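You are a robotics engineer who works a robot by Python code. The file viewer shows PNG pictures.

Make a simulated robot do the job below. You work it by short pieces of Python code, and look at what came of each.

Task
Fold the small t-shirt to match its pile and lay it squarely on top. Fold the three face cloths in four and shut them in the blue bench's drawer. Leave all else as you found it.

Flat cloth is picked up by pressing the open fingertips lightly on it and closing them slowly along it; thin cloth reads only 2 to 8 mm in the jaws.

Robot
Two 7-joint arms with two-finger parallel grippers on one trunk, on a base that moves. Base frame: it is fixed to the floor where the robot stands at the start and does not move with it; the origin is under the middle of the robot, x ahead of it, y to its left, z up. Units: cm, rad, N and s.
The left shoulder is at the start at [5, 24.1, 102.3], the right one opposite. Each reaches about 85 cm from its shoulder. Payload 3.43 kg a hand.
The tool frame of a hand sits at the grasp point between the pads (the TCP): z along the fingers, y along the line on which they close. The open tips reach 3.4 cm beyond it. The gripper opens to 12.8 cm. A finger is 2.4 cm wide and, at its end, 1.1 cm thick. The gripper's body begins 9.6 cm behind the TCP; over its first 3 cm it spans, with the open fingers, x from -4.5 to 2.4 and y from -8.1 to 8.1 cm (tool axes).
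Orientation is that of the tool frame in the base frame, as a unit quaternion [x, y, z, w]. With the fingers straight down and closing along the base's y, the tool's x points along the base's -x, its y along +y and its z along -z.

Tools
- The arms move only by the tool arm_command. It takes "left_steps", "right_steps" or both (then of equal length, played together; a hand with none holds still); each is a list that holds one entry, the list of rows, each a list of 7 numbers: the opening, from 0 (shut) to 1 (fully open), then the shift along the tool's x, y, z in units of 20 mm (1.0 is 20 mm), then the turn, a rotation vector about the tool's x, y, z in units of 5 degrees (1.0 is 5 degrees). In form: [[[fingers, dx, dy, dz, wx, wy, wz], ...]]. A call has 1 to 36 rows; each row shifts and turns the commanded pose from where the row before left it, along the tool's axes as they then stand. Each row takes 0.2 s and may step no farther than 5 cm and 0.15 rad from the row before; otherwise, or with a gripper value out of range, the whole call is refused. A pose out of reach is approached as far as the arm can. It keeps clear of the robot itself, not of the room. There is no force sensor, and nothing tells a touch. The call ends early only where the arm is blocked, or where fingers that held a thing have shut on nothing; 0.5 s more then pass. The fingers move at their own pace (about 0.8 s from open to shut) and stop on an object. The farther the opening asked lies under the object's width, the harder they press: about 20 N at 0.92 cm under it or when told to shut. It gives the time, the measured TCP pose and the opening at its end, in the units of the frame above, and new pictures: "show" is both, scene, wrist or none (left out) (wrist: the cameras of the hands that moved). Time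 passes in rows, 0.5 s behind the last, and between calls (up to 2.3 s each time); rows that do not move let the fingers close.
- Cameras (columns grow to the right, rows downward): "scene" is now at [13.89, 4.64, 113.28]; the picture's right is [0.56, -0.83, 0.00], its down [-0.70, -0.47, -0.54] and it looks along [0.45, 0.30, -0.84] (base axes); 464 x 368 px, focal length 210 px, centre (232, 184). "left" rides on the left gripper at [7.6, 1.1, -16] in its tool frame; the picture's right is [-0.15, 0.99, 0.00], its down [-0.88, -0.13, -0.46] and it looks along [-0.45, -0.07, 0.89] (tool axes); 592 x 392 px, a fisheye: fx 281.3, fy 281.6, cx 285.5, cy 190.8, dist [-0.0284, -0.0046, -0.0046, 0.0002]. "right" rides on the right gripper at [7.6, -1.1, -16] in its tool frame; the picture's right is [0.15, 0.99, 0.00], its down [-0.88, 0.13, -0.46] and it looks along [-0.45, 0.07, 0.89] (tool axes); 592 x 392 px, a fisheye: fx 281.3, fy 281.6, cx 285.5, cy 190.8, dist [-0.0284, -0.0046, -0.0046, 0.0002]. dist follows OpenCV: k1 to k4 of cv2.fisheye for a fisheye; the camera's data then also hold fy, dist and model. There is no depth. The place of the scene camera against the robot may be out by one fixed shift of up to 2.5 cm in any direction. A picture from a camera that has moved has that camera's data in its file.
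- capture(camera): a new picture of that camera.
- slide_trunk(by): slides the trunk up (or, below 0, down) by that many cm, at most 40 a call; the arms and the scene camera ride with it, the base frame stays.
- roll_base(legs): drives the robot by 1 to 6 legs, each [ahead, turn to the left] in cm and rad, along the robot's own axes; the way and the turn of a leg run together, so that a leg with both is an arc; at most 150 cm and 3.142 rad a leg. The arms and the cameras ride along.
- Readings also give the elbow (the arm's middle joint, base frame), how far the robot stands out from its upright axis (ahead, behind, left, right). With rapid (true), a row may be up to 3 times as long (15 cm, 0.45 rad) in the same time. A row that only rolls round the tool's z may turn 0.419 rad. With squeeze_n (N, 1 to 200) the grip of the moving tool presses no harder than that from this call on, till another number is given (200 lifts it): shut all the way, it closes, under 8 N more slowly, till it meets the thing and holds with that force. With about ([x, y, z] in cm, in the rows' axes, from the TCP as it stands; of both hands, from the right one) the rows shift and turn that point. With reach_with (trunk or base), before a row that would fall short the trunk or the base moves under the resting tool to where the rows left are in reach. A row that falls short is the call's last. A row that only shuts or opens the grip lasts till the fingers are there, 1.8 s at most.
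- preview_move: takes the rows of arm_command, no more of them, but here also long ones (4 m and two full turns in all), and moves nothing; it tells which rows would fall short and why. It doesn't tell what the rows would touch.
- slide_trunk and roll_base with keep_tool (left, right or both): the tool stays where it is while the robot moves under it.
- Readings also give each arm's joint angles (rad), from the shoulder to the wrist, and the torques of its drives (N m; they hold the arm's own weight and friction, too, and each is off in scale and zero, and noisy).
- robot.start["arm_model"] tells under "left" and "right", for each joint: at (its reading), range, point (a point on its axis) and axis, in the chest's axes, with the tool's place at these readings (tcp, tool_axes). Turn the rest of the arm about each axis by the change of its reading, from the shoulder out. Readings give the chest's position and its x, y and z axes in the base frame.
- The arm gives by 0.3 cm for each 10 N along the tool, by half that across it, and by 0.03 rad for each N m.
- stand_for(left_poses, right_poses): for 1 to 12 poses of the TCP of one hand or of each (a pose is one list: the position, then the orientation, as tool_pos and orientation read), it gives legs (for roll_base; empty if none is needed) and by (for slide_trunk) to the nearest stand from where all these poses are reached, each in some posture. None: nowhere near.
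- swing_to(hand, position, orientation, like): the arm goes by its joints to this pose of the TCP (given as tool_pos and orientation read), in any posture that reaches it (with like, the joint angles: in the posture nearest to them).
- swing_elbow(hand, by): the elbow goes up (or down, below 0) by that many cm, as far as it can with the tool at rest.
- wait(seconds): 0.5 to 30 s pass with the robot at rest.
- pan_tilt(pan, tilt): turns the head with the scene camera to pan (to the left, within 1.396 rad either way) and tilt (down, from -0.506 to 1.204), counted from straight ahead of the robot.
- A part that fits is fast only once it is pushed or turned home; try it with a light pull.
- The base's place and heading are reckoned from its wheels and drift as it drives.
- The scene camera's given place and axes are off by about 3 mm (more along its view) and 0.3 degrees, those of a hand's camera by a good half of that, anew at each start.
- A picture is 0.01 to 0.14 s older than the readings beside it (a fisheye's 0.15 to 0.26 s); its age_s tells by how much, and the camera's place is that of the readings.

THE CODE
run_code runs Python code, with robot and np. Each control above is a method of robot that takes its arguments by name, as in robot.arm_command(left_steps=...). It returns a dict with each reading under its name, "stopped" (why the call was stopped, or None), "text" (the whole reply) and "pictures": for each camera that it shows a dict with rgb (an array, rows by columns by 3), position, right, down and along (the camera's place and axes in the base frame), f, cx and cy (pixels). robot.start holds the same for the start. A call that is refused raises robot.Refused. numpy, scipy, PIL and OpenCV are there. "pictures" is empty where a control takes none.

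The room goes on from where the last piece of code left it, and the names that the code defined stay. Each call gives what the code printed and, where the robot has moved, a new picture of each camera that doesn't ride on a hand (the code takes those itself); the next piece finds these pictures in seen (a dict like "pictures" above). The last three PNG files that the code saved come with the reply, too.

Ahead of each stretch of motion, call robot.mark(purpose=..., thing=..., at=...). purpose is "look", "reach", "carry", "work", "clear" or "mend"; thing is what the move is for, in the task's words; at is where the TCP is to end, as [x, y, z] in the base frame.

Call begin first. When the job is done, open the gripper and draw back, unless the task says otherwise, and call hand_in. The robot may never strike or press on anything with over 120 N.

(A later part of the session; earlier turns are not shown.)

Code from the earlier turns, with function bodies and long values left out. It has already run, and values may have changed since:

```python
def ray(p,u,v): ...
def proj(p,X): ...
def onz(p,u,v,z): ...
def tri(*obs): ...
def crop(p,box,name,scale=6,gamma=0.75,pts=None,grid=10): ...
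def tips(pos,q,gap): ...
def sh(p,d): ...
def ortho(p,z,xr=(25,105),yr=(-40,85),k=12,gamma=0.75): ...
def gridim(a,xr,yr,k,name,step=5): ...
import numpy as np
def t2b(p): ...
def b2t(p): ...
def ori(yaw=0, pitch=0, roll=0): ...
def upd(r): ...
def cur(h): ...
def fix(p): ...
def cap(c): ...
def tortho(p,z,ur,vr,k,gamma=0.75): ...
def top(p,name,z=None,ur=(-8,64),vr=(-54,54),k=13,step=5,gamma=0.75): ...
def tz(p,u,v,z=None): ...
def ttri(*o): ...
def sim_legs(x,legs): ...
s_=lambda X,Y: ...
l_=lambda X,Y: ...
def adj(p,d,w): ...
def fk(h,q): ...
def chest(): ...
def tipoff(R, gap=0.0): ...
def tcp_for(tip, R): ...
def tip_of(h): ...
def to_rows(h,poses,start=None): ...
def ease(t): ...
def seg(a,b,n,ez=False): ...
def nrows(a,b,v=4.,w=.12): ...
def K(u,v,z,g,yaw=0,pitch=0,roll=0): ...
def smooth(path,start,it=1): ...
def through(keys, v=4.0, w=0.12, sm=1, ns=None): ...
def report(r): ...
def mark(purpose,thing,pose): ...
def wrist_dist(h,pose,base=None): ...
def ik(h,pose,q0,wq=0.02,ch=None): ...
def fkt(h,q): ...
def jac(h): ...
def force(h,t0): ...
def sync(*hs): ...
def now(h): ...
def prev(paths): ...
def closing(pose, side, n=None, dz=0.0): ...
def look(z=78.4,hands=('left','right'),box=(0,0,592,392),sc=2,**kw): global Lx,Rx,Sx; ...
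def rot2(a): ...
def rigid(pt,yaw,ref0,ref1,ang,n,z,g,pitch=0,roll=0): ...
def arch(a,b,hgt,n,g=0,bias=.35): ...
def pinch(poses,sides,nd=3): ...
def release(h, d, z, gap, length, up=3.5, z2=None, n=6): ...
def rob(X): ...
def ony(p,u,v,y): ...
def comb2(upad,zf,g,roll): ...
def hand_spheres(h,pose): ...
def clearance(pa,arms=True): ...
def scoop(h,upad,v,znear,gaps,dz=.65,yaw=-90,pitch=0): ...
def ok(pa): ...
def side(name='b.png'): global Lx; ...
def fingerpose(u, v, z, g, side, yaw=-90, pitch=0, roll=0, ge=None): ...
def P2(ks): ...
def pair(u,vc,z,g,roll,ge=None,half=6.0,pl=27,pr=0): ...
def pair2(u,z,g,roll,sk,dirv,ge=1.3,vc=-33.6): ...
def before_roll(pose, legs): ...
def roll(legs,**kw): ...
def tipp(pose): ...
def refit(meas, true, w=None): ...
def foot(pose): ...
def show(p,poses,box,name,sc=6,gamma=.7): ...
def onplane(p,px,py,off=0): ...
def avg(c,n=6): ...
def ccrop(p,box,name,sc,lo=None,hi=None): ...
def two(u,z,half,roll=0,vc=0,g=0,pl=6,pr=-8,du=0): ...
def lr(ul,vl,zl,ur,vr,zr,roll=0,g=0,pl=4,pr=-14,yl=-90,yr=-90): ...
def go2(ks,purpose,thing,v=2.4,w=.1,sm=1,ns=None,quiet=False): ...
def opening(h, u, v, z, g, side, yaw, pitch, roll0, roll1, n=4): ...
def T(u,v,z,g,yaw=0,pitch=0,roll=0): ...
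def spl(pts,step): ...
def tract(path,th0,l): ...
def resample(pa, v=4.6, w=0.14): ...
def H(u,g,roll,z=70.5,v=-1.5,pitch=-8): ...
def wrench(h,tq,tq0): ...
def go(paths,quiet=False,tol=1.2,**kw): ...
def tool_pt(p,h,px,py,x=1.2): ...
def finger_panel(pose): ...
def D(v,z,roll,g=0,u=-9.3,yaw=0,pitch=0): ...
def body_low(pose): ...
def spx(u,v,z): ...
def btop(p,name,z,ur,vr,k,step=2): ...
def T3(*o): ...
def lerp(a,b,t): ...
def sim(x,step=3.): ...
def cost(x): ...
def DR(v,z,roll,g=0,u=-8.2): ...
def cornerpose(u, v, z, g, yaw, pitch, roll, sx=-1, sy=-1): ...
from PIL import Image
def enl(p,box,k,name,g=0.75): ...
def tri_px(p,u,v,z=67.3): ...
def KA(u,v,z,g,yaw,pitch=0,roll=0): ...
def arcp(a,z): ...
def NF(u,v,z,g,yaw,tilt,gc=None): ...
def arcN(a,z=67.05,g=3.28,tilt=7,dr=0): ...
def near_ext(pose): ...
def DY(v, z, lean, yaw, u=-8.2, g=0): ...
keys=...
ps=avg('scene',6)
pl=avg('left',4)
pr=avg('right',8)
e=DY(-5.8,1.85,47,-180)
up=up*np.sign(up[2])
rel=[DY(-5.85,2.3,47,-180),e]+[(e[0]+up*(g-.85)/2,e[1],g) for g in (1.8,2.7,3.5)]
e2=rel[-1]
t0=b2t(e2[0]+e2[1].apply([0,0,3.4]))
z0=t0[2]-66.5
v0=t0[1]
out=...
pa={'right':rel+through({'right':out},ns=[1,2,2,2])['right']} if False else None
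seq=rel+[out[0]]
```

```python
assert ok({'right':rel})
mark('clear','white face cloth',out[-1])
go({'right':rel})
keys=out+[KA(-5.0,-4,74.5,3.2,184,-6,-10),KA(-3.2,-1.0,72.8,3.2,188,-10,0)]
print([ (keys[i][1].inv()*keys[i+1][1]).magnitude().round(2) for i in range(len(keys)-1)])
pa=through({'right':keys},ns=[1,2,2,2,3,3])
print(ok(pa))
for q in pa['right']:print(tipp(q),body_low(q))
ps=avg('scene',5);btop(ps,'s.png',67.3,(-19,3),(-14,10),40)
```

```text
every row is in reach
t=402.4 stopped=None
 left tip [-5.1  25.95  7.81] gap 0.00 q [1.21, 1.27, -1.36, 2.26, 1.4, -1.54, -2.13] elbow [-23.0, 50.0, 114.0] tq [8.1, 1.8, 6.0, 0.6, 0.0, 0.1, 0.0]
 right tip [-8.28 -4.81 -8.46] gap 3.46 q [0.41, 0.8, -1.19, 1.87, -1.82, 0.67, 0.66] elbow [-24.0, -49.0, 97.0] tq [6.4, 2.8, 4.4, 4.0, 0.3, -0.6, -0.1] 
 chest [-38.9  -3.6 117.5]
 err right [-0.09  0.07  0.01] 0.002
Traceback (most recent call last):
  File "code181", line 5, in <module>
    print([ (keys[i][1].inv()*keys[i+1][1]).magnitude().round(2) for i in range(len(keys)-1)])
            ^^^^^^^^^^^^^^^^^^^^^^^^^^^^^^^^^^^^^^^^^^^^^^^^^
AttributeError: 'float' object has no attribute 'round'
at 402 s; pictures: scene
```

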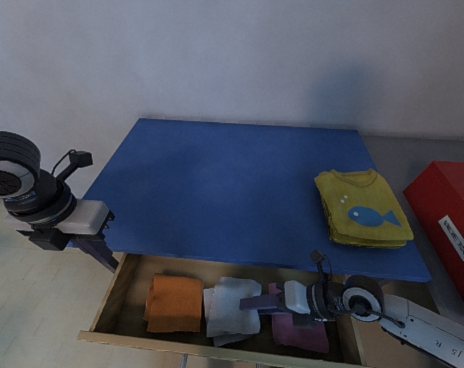

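```python
keys=out+[KA(-5.0,-4,74.8,3.2,184,-6,-10),KA(-3.2,-1.0,73,3.2,188,-10,0)]
print([round((keys[i][1].inv()*keys[i+1][1]).magnitude(),2) for i in range(len(keys)-1)])
pa=through({'right':keys},ns=[1,2,2,2,3,3])
print(ok(pa))
for q in pa['right']:print(tipp(q),body_low(q),(b2t(q[0])-b2t(q[0]+q[1].apply([0,0,3.4]))).round(1))
```

```text
[0.03, 0.1, 0.21, 0.3, 0.2]
every row is in reach
True
[-8.2 -5.8 -8.1] [-12.7 -20.8  72.9] [ 0.  -2.4  2.4]
[-8.2 -6.7 -7.6] [-12.7 -21.6  73.7] [ 0.  -2.4  2.4]
[-8.2 -7.4 -6.8] [-12.7 -22.3  74.7] [ 0.  -2.4  2.4]
[-8.2 -8.1 -5.9] [-12.7 -22.8  76.4] [-0.  -2.2  2.6]
[-8.1 -8.5 -4.8] [-12.6 -22.9  78.2] [-0.  -2.1  2.7]
[-7.9 -8.4 -3.7] [-12.4 -22.2  80.8] [ 0.  -1.8  2.9]
[-7.4 -7.8 -2.8] [-11.9 -20.8  83.1] [ 0.  -1.5  3.1]
[-6.7 -6.7 -2.7] [-11.3 -19.   84.3] [-0.1 -1.2  3.2]
[-5.8 -5.4 -2.9] [-10.7 -16.8  85.1] [-0.2 -0.9  3.3]
[-5.1 -4.1 -3.1] [-10.2 -14.6  85.6] [-0.3 -0.6  3.3]
[-4.4 -3.  -3.6] [ -9.6 -13.   85.6] [-0.4 -0.4  3.3]
[-3.8 -2.  -4.2] [ -9.2 -11.5  85.4] [-0.5 -0.3  3.4]
[-3.2 -1.  -4.8] [-11.    6.1  85.2] [-0.6 -0.1  3.3]
at 402 s; pictures: scene
```

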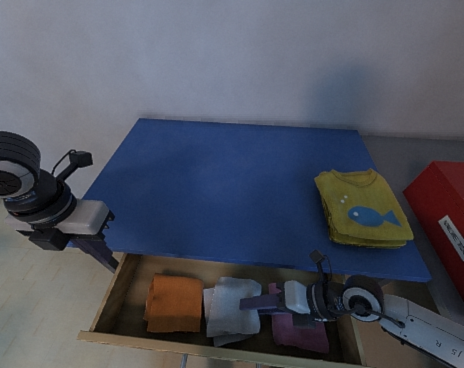

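```python
mark('mend','white face cloth',keys[-1])
go(pa)
ps=avg('scene',6);pl=avg('left',4);pr=avg('right',5)
btop(ps,'s.png',67.3,(-19,3),(-14,10),40);btop(pl,'l.png',67.3,(-19,3),(-14,10),40);btop(pr,'r.png',67.0,(-19,3),(-14,10),40)
print(b2t(np.array(pr['position'])))
```

```text
t=405.5 stopped=None
 left tip [-5.1  25.93  7.82] gap 0.00 q [1.21, 1.27, -1.36, 2.26, 1.4, -1.54, -2.13] elbow [-23.0, 50.0, 114.0] tq [7.6, 2.3, 5.8, 0.3, 0.1, 0.2, 0.0]
 right tip [-3.3  -1.04 -4.84] gap 3.17 q [0.86, 0.19, -1.46, 1.81, -2.43, 1.65, 1.38] elbow [-10.0, -32.0, 98.0] tq [9.9, -2.2, 5.5, 3.4, -0.3, -0.3, -0.1] 
 chest [-38.9  -3.6 117.6]
 err right [-0.09 -0.05 -0.04] 0.005
[ 0.71272744  0.66163879 93.53      ]
at 405 s; pictures: scene, s.png, l.png, r.png
```

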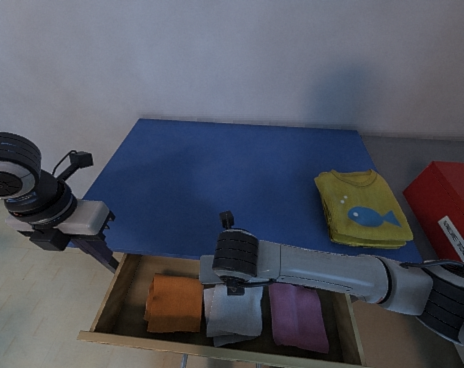

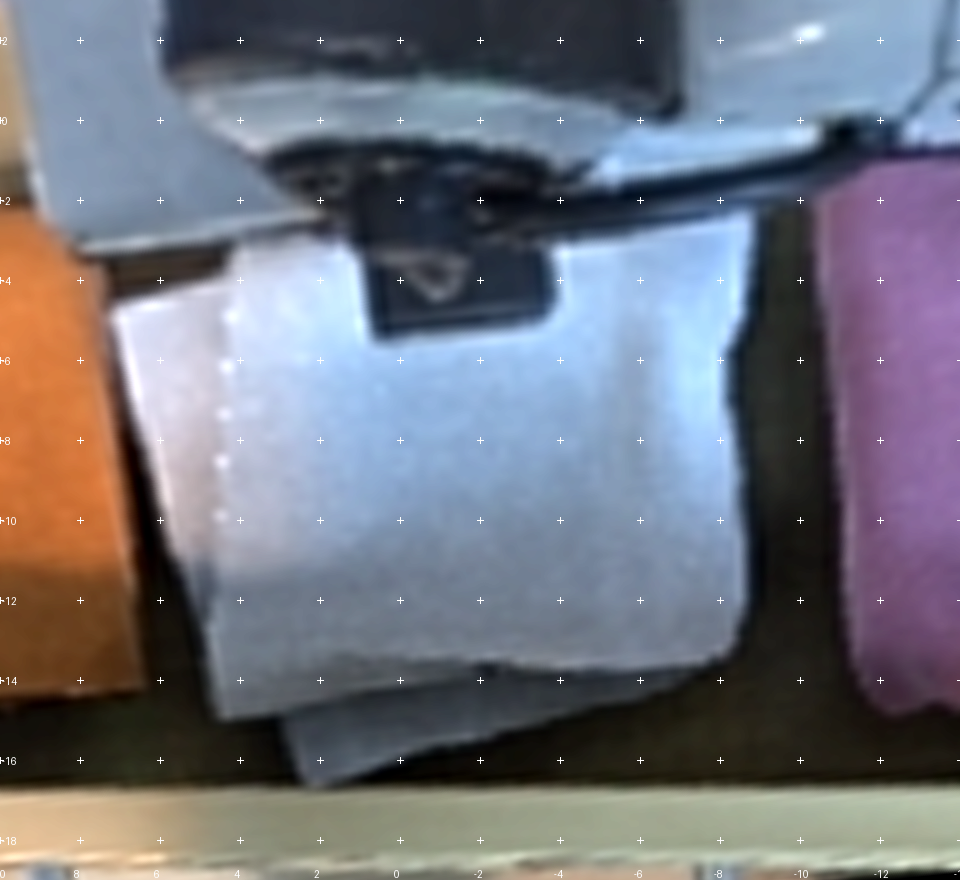

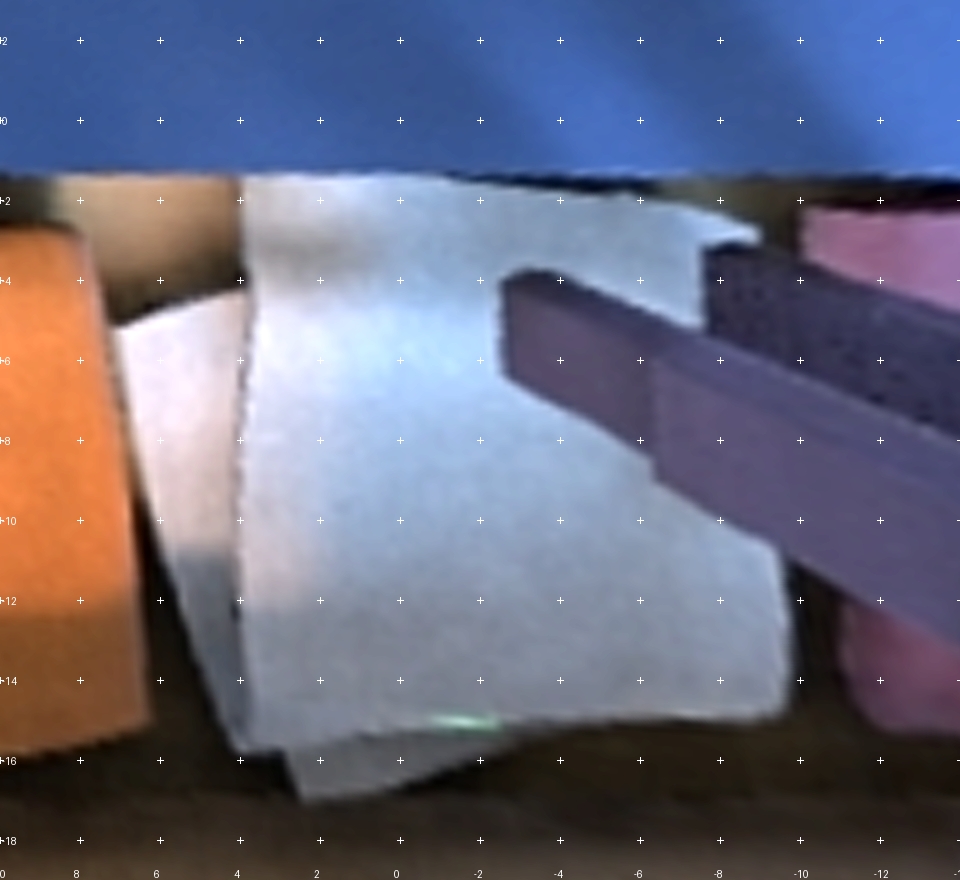

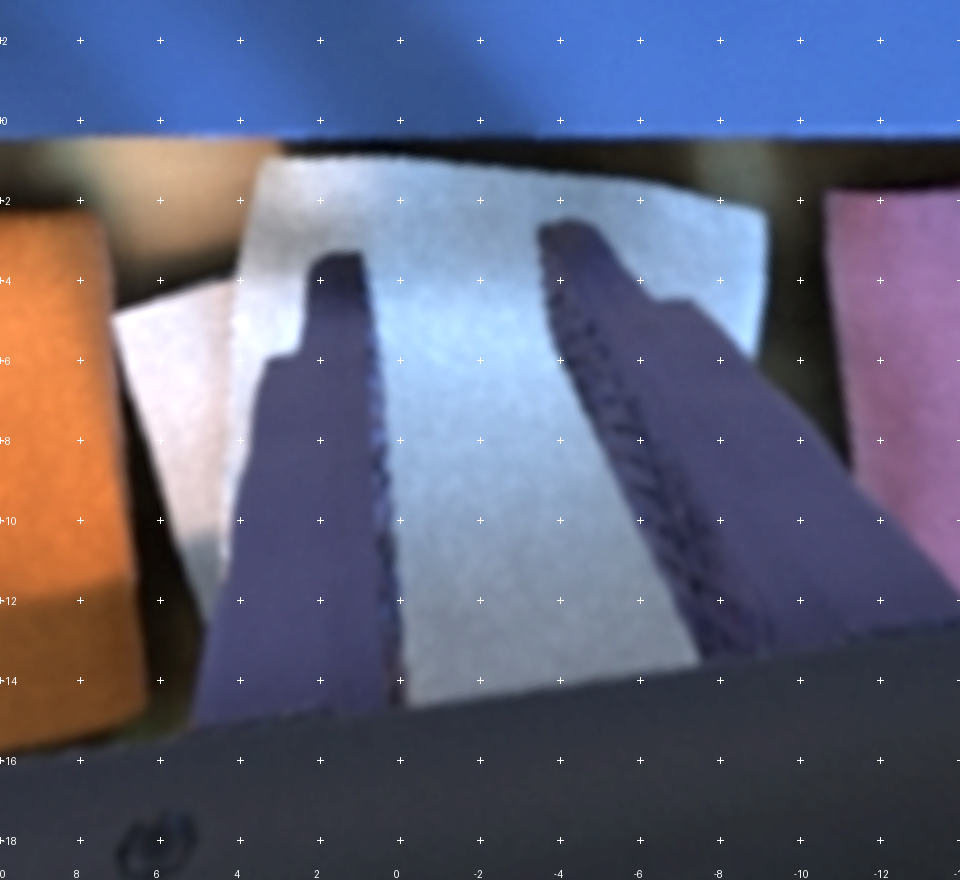

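```python
def far_ext(pose,z0=75.3,z1=77.9):
    p,R,g=pose;o=[]
    for y in (g/2+1.65,-g/2-1.65):
        for x in (-1.2,1.2):
            for s in np.linspace(3.4,-9.6,27):
                q=b2t(p+R.apply([x,y,s]))
                if z0<=q[2]<=z1:o.append(q[0])
    return round(max(o),2) if o else None
c1=np.array([-0.8,0.75]);ax=np.array([-np.sin(np.radians(4)),np.cos(np.radians(4))])
g1=KA(*c1,66.3,3.0,184,-10)
pa=through({'right':[KA(-1.9,.2,70,3.0,186,-10),KA(*c1,67.6,3.0,184,-10),g1]},ns=[2,2,2])
cl=[KA(*(c1-ax*(3.0-max(g,.4))/2),66.3,g,184,-10) for g in (2.6,2.2,1.8,1.4,1.0,0,0)]
print([far_ext(q) for q in pa['right']+cl],body_low(g1));assert ok({'right':pa['right']+cl})
assert max(far_ext(q) for q in pa['right']+cl)<-0.7
mark('mend','white face cloth',g1)
go(pa)
pr=avg('right',3);btop(pr,'r.png',66.7,(-12,3),(-10,10),45)
```

```text
[np.float64(-1.59), np.float64(-1.28), np.float64(-1.02), np.float64(-0.84), np.float64(-0.87), np.float64(-0.96), np.float64(-0.96), np.float64(-0.96), np.float64(-0.96), np.float64(-0.96), np.float64(-0.96), np.float64(-0.97), np.float64(-0.97)] [-8.   8.4 78.5]
every row is in reach
t=407.2 stopped=None
 left tip [-5.12 25.96  7.81] gap 0.00 q [1.21, 1.27, -1.36, 2.26, 1.4, -1.54, -2.13] elbow [-23.0, 50.0, 114.0] tq [7.8, 1.7, 6.0, 0.4, 0.0, 0.1, 0.0]
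 right tip [ -0.88   0.85 -11.27] gap 2.95 q [0.8, 0.1, -1.5, 1.53, -2.5, 1.48, 1.36] elbow [-11.0, -29.0, 96.0] tq [7.5, -2.2, 3.8, 2.0, 0.0, -0.2, 0.0] 
 chest [-39.   -3.6 117.6]
 err right [-0.1   0.1   0.23] 0.004
at 407 s; pictures: scene, r.png
```

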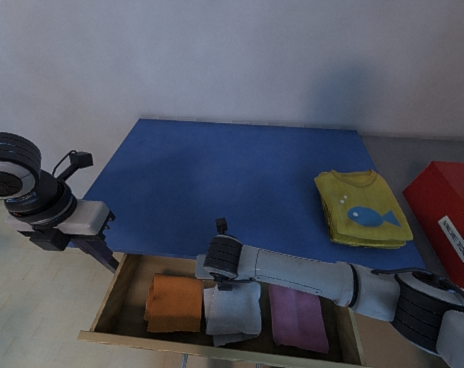

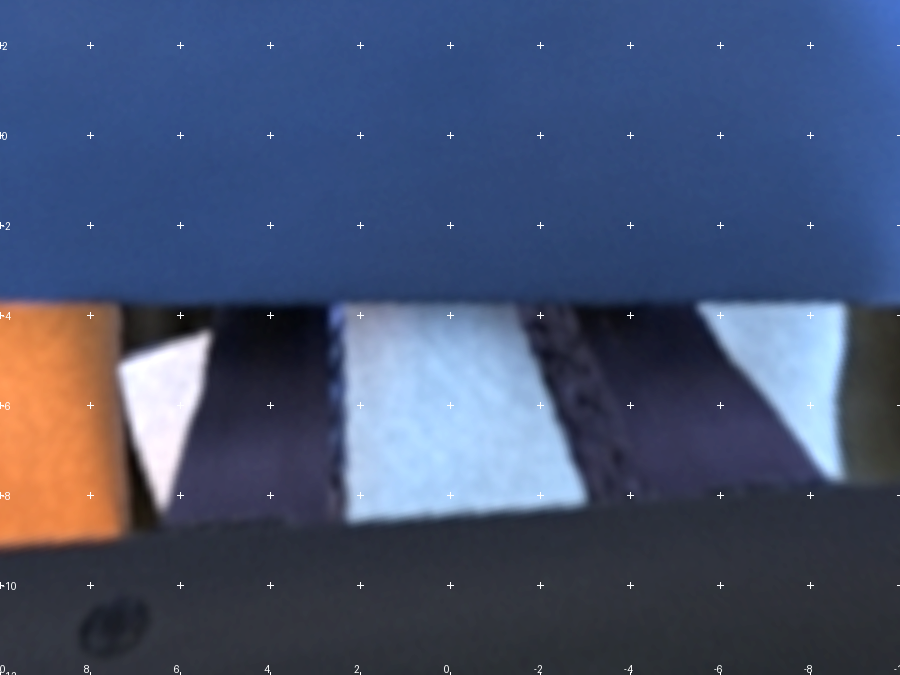

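```python
r=go({'right':cl})
gap=float(cur('right')[2]) if len(cur('right'))>2 else None
print(gap)
```

```text
t=408.7 stopped=None
 left tip [-5.12 25.96  7.82] gap 0.00 q [1.21, 1.27, -1.36, 2.26, 1.4, -1.54, -2.13] elbow [-23.0, 50.0, 114.0] tq [8.1, 1.8, 6.2, 0.6, 0.0, 0.1, 0.0]
 right tip [ -0.77  -0.27 -11.26] gap 0.39 q [0.8, 0.14, -1.5, 1.56, -2.5, 1.48, 1.35] elbow [-12.0, -30.0, 96.0] tq [7.7, -0.5, 4.5, 2.2, -0.1, 0.2, -0.1] 
 chest [-39.   -3.6 117.6]
 err right [-0.08  0.26  0.24] 0.006
None
at 409 s; pictures: scene
```

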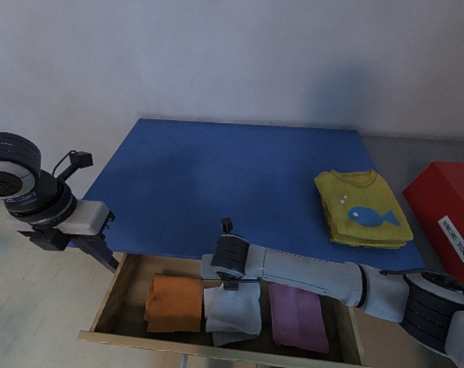

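```python
keys=[KA(-1.4,-.3,68.4,0,185,-10),KA(-2.7,1.0,70.6,0,191,-9),KA(-3.3,2.4,70.4,0,197,-7),KA(-3.1,2.3,68.6,0,199,-6)]
pa=through({'right':keys},ns=[2,2,2,2])
print([far_ext(q) for q in pa['right']]);assert ok(pa) and max(far_ext(q) for q in pa['right'])<-0.7
mark('mend','white face cloth',keys[-1])
go(pa)
ps=avg('scene',6);pl=avg('left',4);pr=avg('right',5)
btop(ps,'s.png',67.3,(-19,3),(-14,10),40);btop(pl,'l.png',67.3,(-19,3),(-14,10),40);btop(pr,'r.png',67.5,(-19,3),(-14,10),40)
```

```text
[np.float64(-1.13), np.float64(-1.36), np.float64(-1.55), np.float64(-1.89), np.float64(-2.12), np.float64(-2.17), np.float64(-2.2), np.float64(-2.08)]
every row is in reach
t=410.7 stopped=None
 left tip [-5.1  25.94  7.82] gap 0.00 q [1.21, 1.27, -1.36, 2.26, 1.4, -1.54, -2.13] elbow [-23.0, 50.0, 114.0] tq [7.6, 1.8, 6.2, 0.4, 0.0, 0.1, 0.1]
 right tip [-3.13  2.35 -9.24] gap 0.38 q [0.86, 0.08, -1.52, 1.57, -2.38, 1.51, 1.15] elbow [-10.0, -28.0, 97.0] tq [8.8, -2.9, 5.4, 3.3, -0.0, -0.2, -0.1] 
 chest [-38.9  -3.6 117.6]
 err right [-0.05  0.05 -0.04] 0.006
at 411 s; pictures: scene, s.png, l.png, r.png
```

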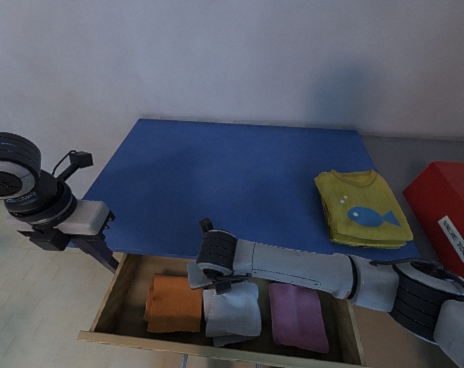

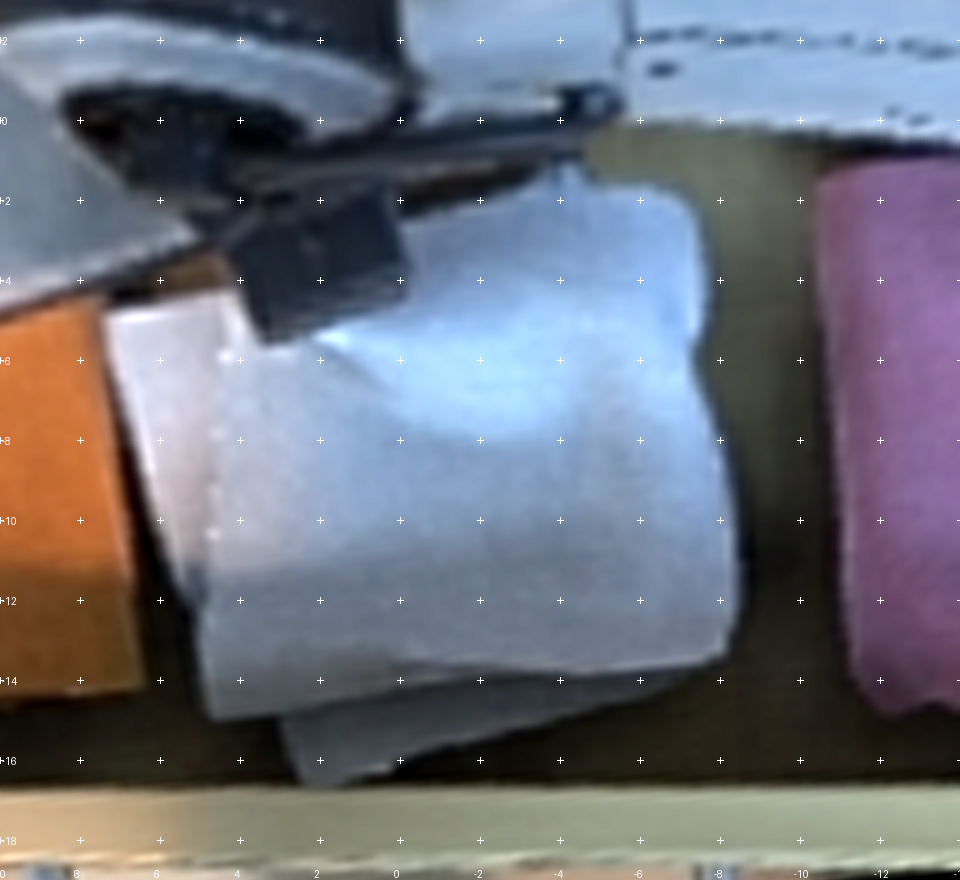

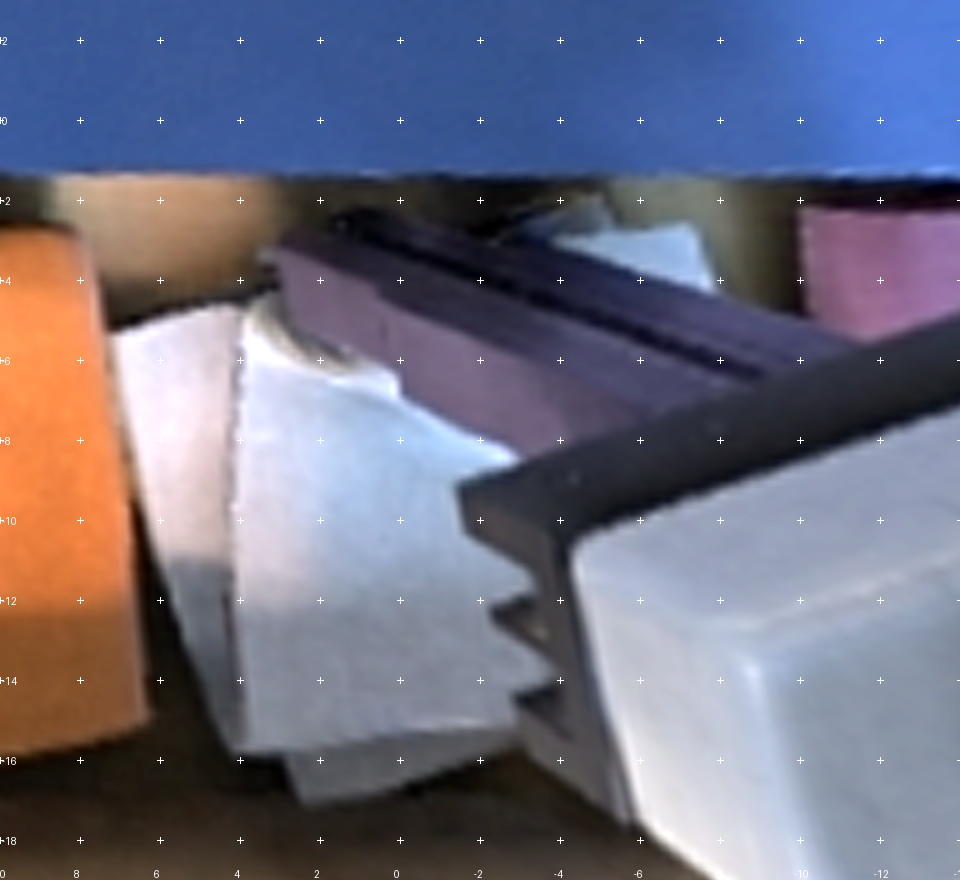

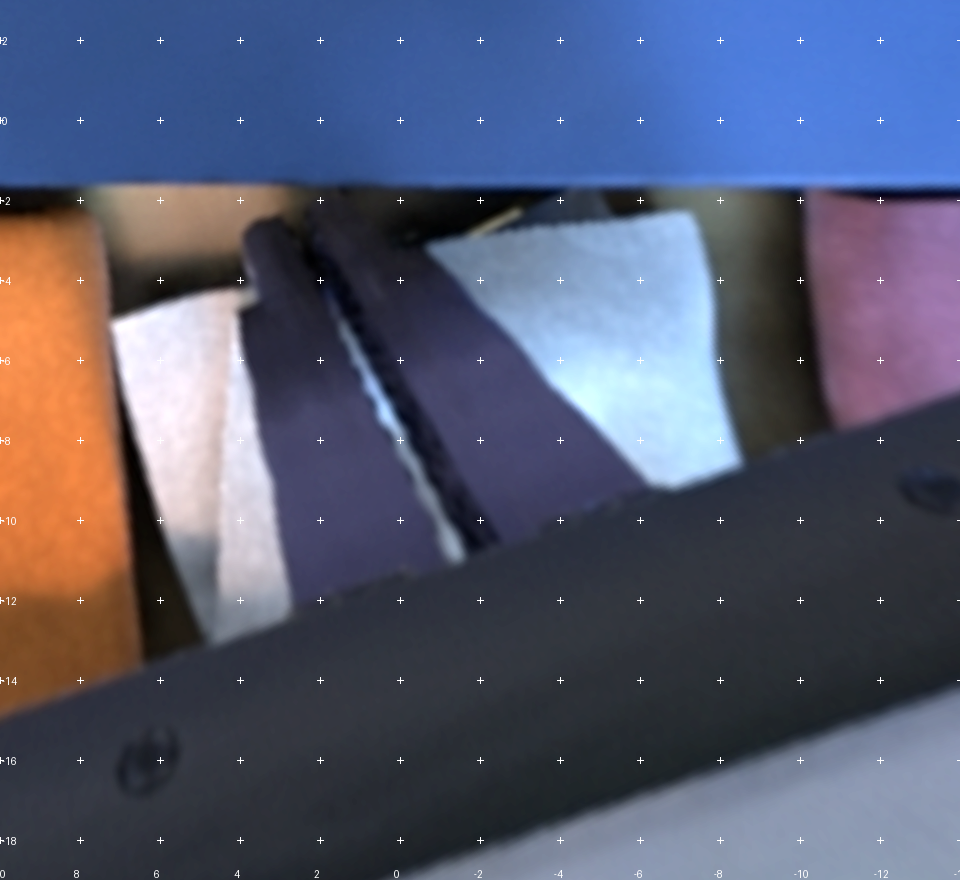

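```python
c2=np.array([-3.2,2.3]);ax=np.array([-np.sin(np.radians(19)),np.cos(np.radians(19))])
rows=[KA(*c2,67.9,0,199,-6),KA(*c2,67.42,0,199,-6)]
mark('mend','white face cloth',KA(*(c2+ax*1.4),67.42,3.2,199,-6))
go({'right':rows})
rows=[KA(*(c2+ax*(g-.38)/2),67.42,g,199,-6) for g in (1.0,1.6,2.2,2.7,3.1)]
go({'right':rows})
ps=avg('scene',6);pl=avg('left',4);pr=avg('right',5)
btop(ps,'s.png',67.3,(-19,3),(-14,10),40);btop(pl,'l.png',67.3,(-19,3),(-14,10),40);btop(pr,'r.png',67.5,(-19,3),(-14,10),40)
```

```text
t=411.6 stopped=None
 left tip [-5.11 25.96  7.82] gap 0.00 q [1.21, 1.27, -1.36, 2.26, 1.4, -1.54, -2.13] elbow [-23.0, 50.0, 114.0] tq [7.6, 1.8, 6.0, 0.2, -0.0, 0.1, 0.0]
 right tip [ -3.29   2.35 -10.36] gap 0.38 q [0.84, 0.08, -1.53, 1.54, -2.4, 1.48, 1.14] elbow [-11.0, -28.0, 97.0] tq [8.5, -2.3, 5.0, 3.0, -0.2, -0.2, -0.1] 
 chest [-38.9  -3.6 117.6]
 err right [-0.1   0.04  0.02] 0.004
t=412.9 stopped=None
 left tip [-5.1  25.95  7.81] gap 0.00 q [1.21, 1.27, -1.36, 2.26, 1.4, -1.54, -2.13] elbow [-23.0, 50.0, 114.0] tq [7.8, 1.8, 5.9, 0.5, -0.0, 0.1, 0.0]
 right tip [ -3.7    3.58 -10.44] gap 3.10 q [0.84, 0.04, -1.54, 1.51, -2.4, 1.49, 1.15] elbow [-11.0, -27.0, 97.0] tq [8.8, -3.6, 5.6, 3.5, -0.1, -0.3, -0.0] 
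 chest [-38.9  -3.6 117.6]
 err right [-0.07 -0.01 -0.06] 0.005
at 413 s; pictures: scene, s.png, l.png, r.png
```

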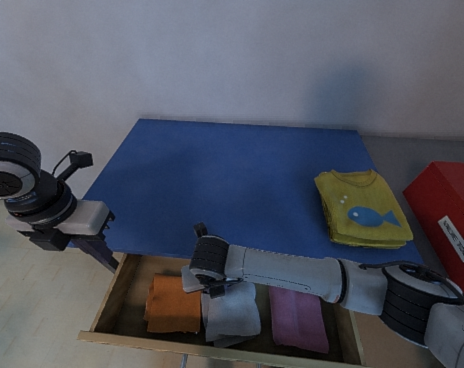

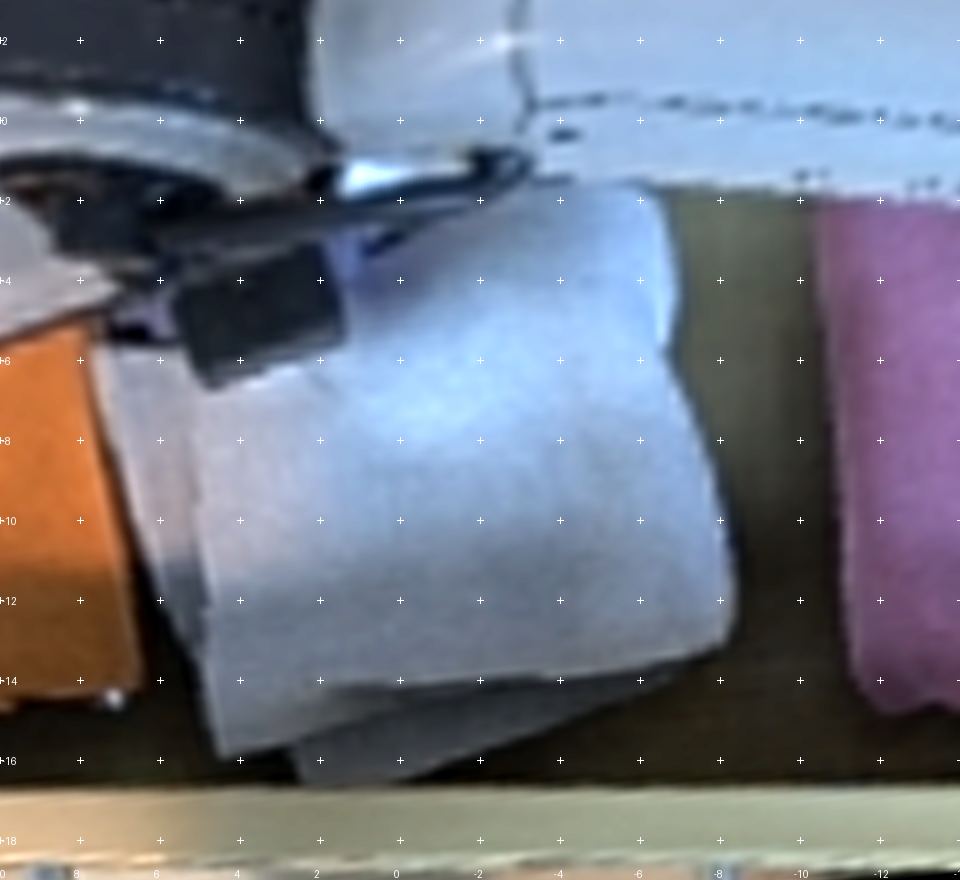

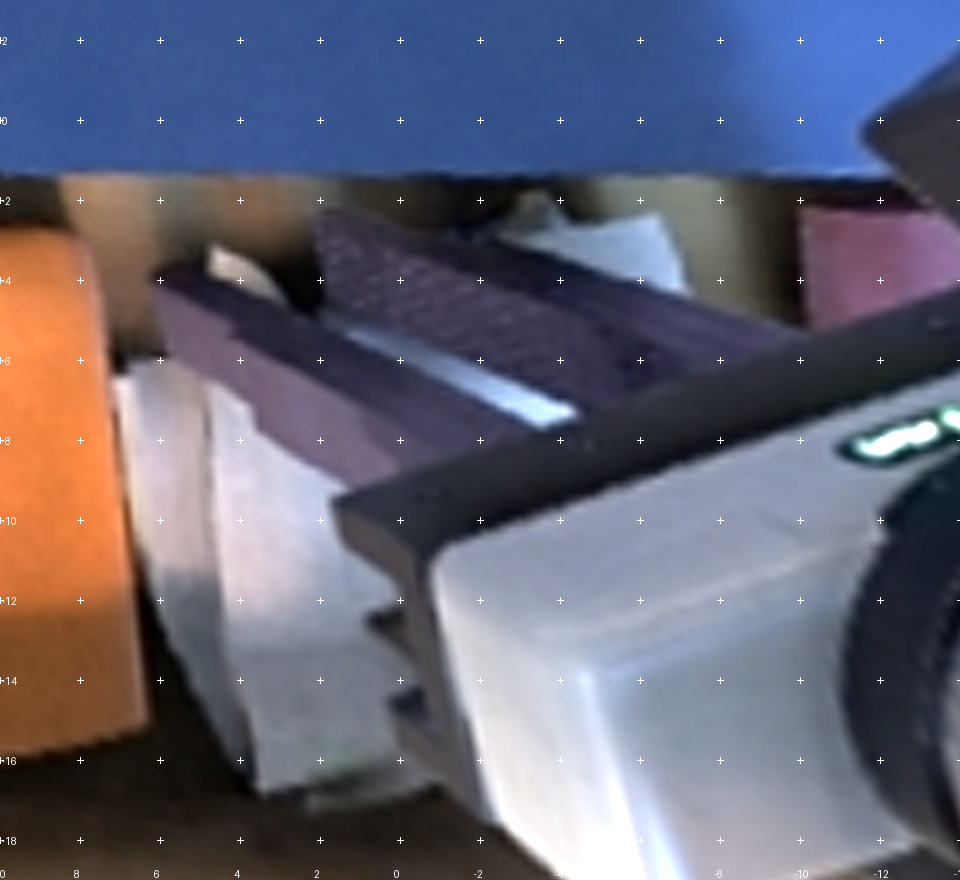

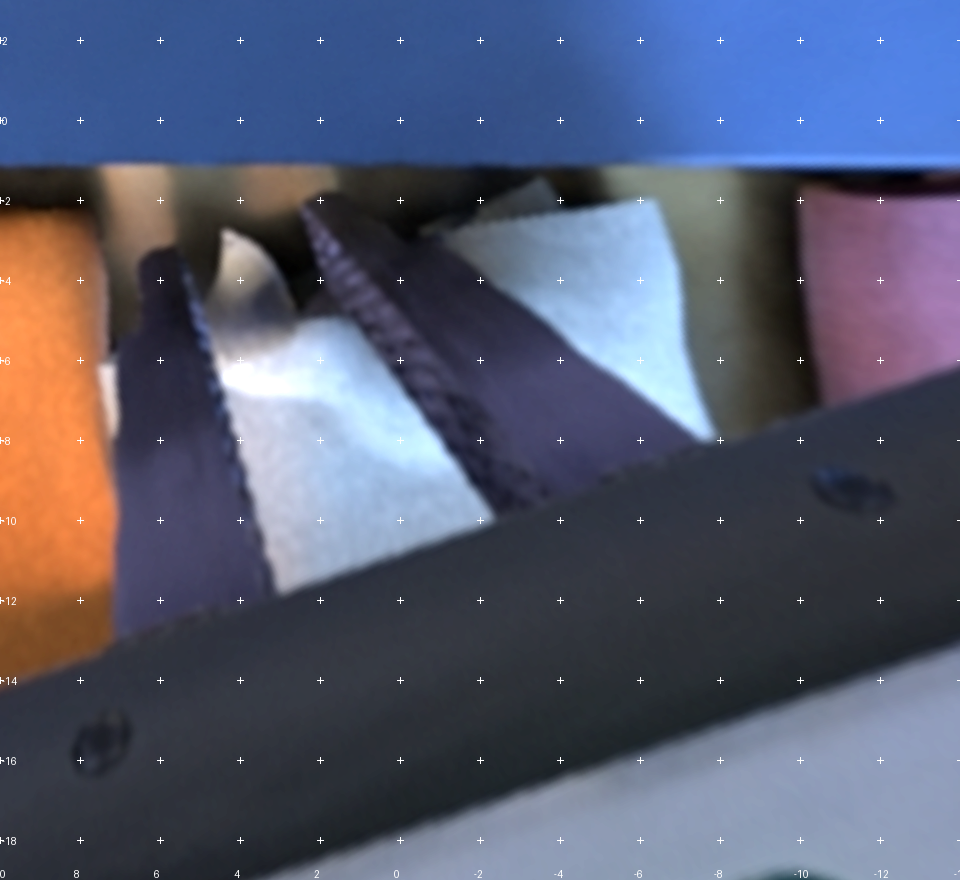

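```python
c3=c2+ax*1.36
keys=[KA(c3[0],c3[1],69.5,3.3,199,-6),KA(-5.5,1.5,76,5.5,192,-3)]
pa=through({'right':keys},ns=[2,3])
assert ok(pa)
mark('clear','white face cloth',keys[-1])
go(pa)
ps=avg('scene',6);pl=avg('left',4);pr=avg('right',5)
btop(ps,'s.png',67.3,(-19,3),(-14,10),40);btop(pl,'l.png',67.3,(-19,3),(-14,10),40);btop(pr,'r.png',67.5,(-19,3),(-14,10),40)
```

```text
every row is in reach
t=414.5 stopped=None
 left tip [-5.11 25.97  7.81] gap 0.00 q [1.21, 1.27, -1.36, 2.26, 1.4, -1.54, -2.13] elbow [-24.0, 50.0, 114.0] tq [8.2, 1.7, 6.0, 0.7, 0.1, 0.1, 0.0]
 right tip [-5.56  1.44 -1.79] gap 5.50 q [0.91, 0.09, -1.41, 1.76, -2.27, 1.74, 1.33] elbow [-9.0, -29.0, 99.0] tq [9.0, -2.4, 5.4, 3.2, -0.1, -0.2, -0.1] 
 chest [-38.9  -3.6 117.6]
 err right [-0.06 -0.06  0.01] 0.002
at 414 s; pictures: scene, s.png, l.png, r.png
```

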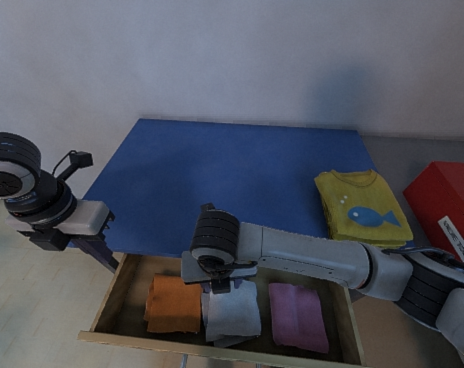

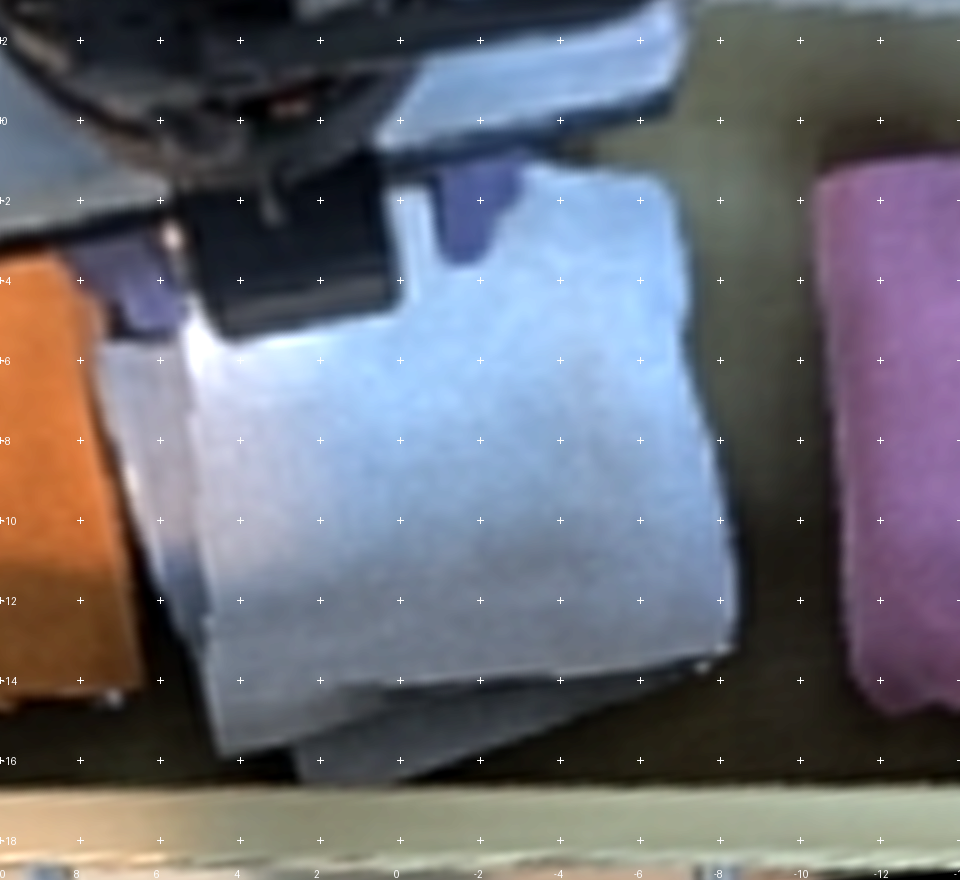

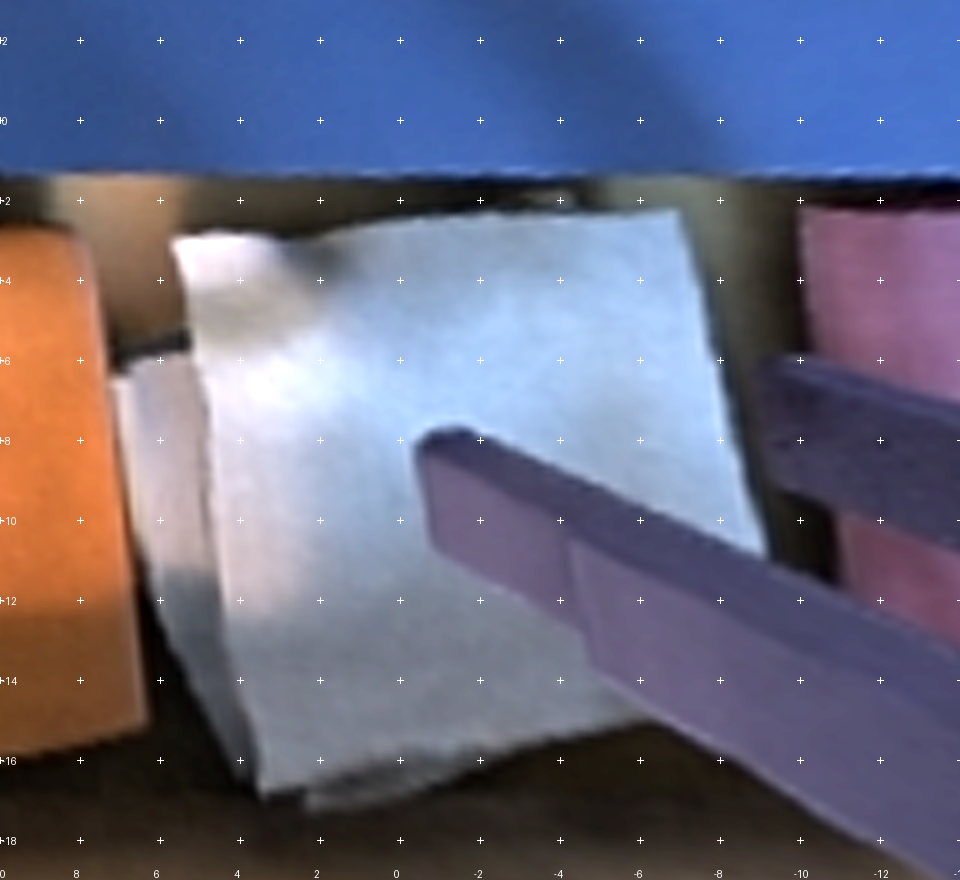

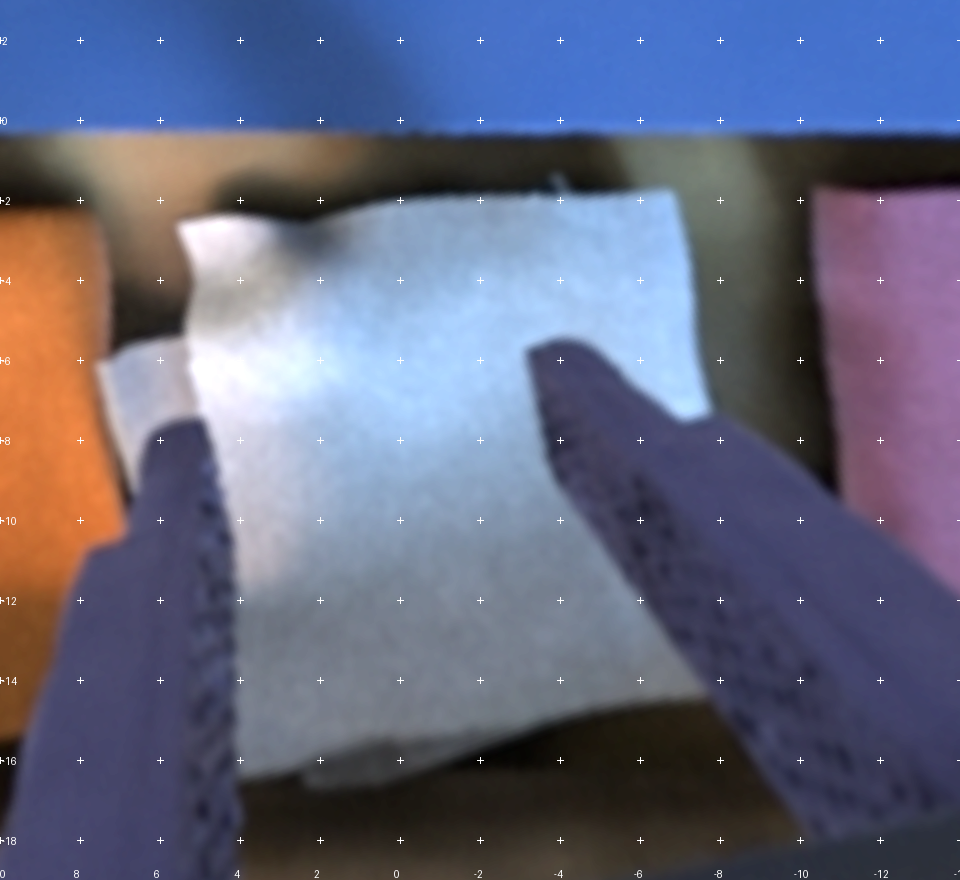

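```python
def PU(uf,v,z,lean,yaw=180):
    # uf: where the fingertip's leading corner is
    return KA(uf-1.2*np.cos(np.radians(lean)),v,z,0,yaw,-lean)
for v in (-12,-15,-19,-23):
  for l0 in (3,8):
    keys=[KA(-10,v*.35,79,3.5,188,-3),KA(-17,v*.8,79,1,183,-l0),PU(-19.9,v,76.8,l0),PU(-19.7,v,72.8,l0),PU(-18,v,72.6,l0+1),PU(-10,v,72.5,14),PU(-.2,v,72.4,22)]
    pa=through({'right':keys},ns=[3,3,2,2,2,5,6])
    print(v,l0,end=' ');o=ok(pa)
```

```text
-12 3 right hand would fall short: row 8, 9 (row 8: the arm would meet the robot's body; short by 1.2 cm and 0.017 rad; another posture of the arm reaches the last pose; with reach_with the robot looks for a place from which the rows are in reach)
-12 8 right hand would fall short: row 7, 8, 9 (row 7: the arm would meet the robot's body; short by 1.3 cm and 0.017 rad; another posture of the arm reaches the last pose; with reach_with the robot looks for a place from which the rows are in reach)
-15 3 right hand would fall short: row 8, 9 (row 8: the arm would meet the robot's body; short by 1.3 cm and 0.017 rad; another posture of the arm reaches the last pose; with reach_with the robot looks for a place from which the rows are in reach)
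-15 8 right hand would fall short: row 7, 8, 9 (row 7: the arm would meet the robot's body; short by 1.4 cm and 0.017 rad; another posture of the arm reaches the last pose; with reach_with the robot looks for a place from which the rows are in reach)
-19 3 right hand would fall short: row 7, 8 (row 7: joint 4 at its end (1 is at the shoulder); short by 2.2 cm and 0.017 rad; another posture of the arm reaches the last pose; with reach_with the robot looks for a place from which the rows are in reach)
-19 8 right hand would fall short: row 6, 7, 8 (row 6: joint 4 at its end (1 is at the shoulder); short by 1.0 cm and 0.017 rad; another posture of the arm reaches the last pose; with reach_with the robot looks for a place from which the rows are in reach)
-23 3 right hand would fall short: row 7, 8, 9 (row 7: joint 4 at its end (1 is at the shoulder); short by 1.6 cm and 0.017 rad; another posture of the arm reaches the last pose; with reach_with the robot looks for a place from which the rows are in reach)
-23 8 right hand would fall short: row 7, 8, 9 (row 7: joint 4 at its end (1 is at the shoulder); short by 3.3 cm and 0.035 rad; another posture of the arm reaches the last pose; with reach_with the robot looks for a place from which the rows are in reach)
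at 414 s; pictures: scene
```

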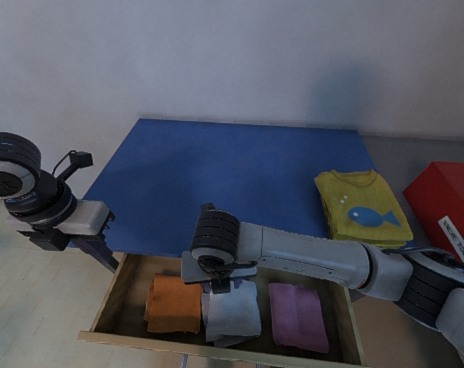

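```python
def panel_gap(pose,face=-18.9,top=75.3):
    p,R,g=pose;o=[]
    for x in (-1.2,1.2):
        for s in np.linspace(3.4,-9.6,53):
            q=b2t(p+R.apply([x,0,s]));du=max(face-q[0],q[0]-(face+1.8));dz=q[2]-top
            o.append(max(du,dz) if (du<0 and dz<0) else np.hypot(max(du,0),max(dz,0)))
    return round(min(o),2)
for v in (-11.5,-15):
  for l0 in (-4,-9):
    keys=[KA(-10,v*.35,77.3,3.5,188,-l0/2),KA(-16.5,v*.8,77.2,1,183,-l0),PU(-20.0,v,76.4,l0),PU(-20.2,v,72.8,l0*.7),PU(-18,v,72.6,0),PU(-10,v,72.5,12),PU(-.2,v,72.4,22)]
    pa=through({'right':keys},ns=[3,3,2,2,2,5,6])
    print(v,l0,end=' ');o=ok(pa)
    print([panel_gap(q) for q in pa['right'][:13]])
```

```text
-11.5 -4 every row is in reach
[np.float64(9.0), np.float64(7.59), np.float64(6.06), np.float64(4.28), np.float64(2.6), np.float64(1.97), np.float64(1.49), np.float64(0.92), np.float64(1.16), np.float64(0.91), np.float64(0.14), np.float64(-0.79), np.float64(-0.11)]
-11.5 -9 every row is in reach
[np.float64(9.0), np.float64(7.6), np.float64(6.1), np.float64(4.35), np.float64(2.73), np.float64(2.16), np.float64(1.48), np.float64(0.92), np.float64(1.1), np.float64(0.79), np.float64(0.06), np.float64(-0.76), np.float64(-0.11)]
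-15 -4 every row is in reach
[np.float64(9.0), np.float64(7.59), np.float64(6.06), np.float64(4.28), np.float64(2.6), np.float64(1.97), np.float64(1.49), np.float64(0.92), np.float64(1.16), np.float64(0.91), np.float64(0.14), np.float64(-0.79), np.float64(-0.11)]
-15 -9 every row is in reach
[np.float64(9.0), np.float64(7.6), np.float64(6.1), np.float64(4.35), np.float64(2.73), np.float64(2.16), np.float64(1.48), np.float64(0.92), np.float64(1.1), np.float64(0.79), np.float64(0.06), np.float64(-0.76), np.float64(-0.11)]
at 414 s; pictures: scene
```

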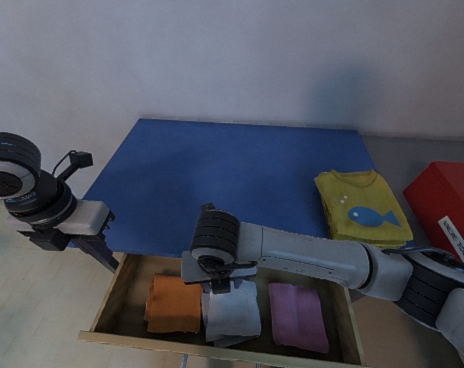

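```python
v=-12.5
keys=[KA(-10,-4,77.5,3.5,188,2),KA(-16.5,-10,77.3,1,183,4),PU(-20.1,v,76.5,-4),PU(-20.0,v,72.8,-2)]
pa=through({'right':keys},ns=[3,3,2,2])
print([panel_gap(q) for q in pa['right']]);assert ok(pa)
mark('reach',"blue bench's drawer",keys[-1])
r=go(pa)
ps=avg('scene',6);pl=avg('left',4);pr=avg('right',5)
btop(ps,'s.png',67.5,(-22,3),(-32,32),18);btop(pl,'l.png',67.5,(-22,3),(-32,32),18)
Image.fromarray(pr['rgb'].astype('uint8')).save('r.png')
```

```text
[np.float64(9.0), np.float64(7.62), np.float64(6.12), np.float64(4.36), np.float64(2.7), np.float64(2.07), np.float64(1.59), np.float64(1.02), np.float64(1.11), np.float64(1.01)]
every row is in reach
t=416.9 stopped=None
 left tip [-5.1  25.95  7.81] gap 0.00 q [1.21, 1.27, -1.36, 2.26, 1.4, -1.54, -2.13] elbow [-23.0, 50.0, 114.0] tq [8.0, 1.2, 6.1, 0.4, 0.0, 0.1, 0.0]
 right tip [-21.36 -12.48  -4.99] gap 0.00 q [0.74, 0.54, -1.65, 2.36, -2.4, 1.71, 1.79] elbow [-15.0, -42.0, 97.0] tq [5.4, 0.4, 4.2, 3.6, -0.1, 0.0, 0.1] 
 chest [-38.9  -3.6 117.5]
 err right [-0.16  0.01  0.01] 0.002
at 417 s; pictures: scene, s.png, l.png, r.png
```

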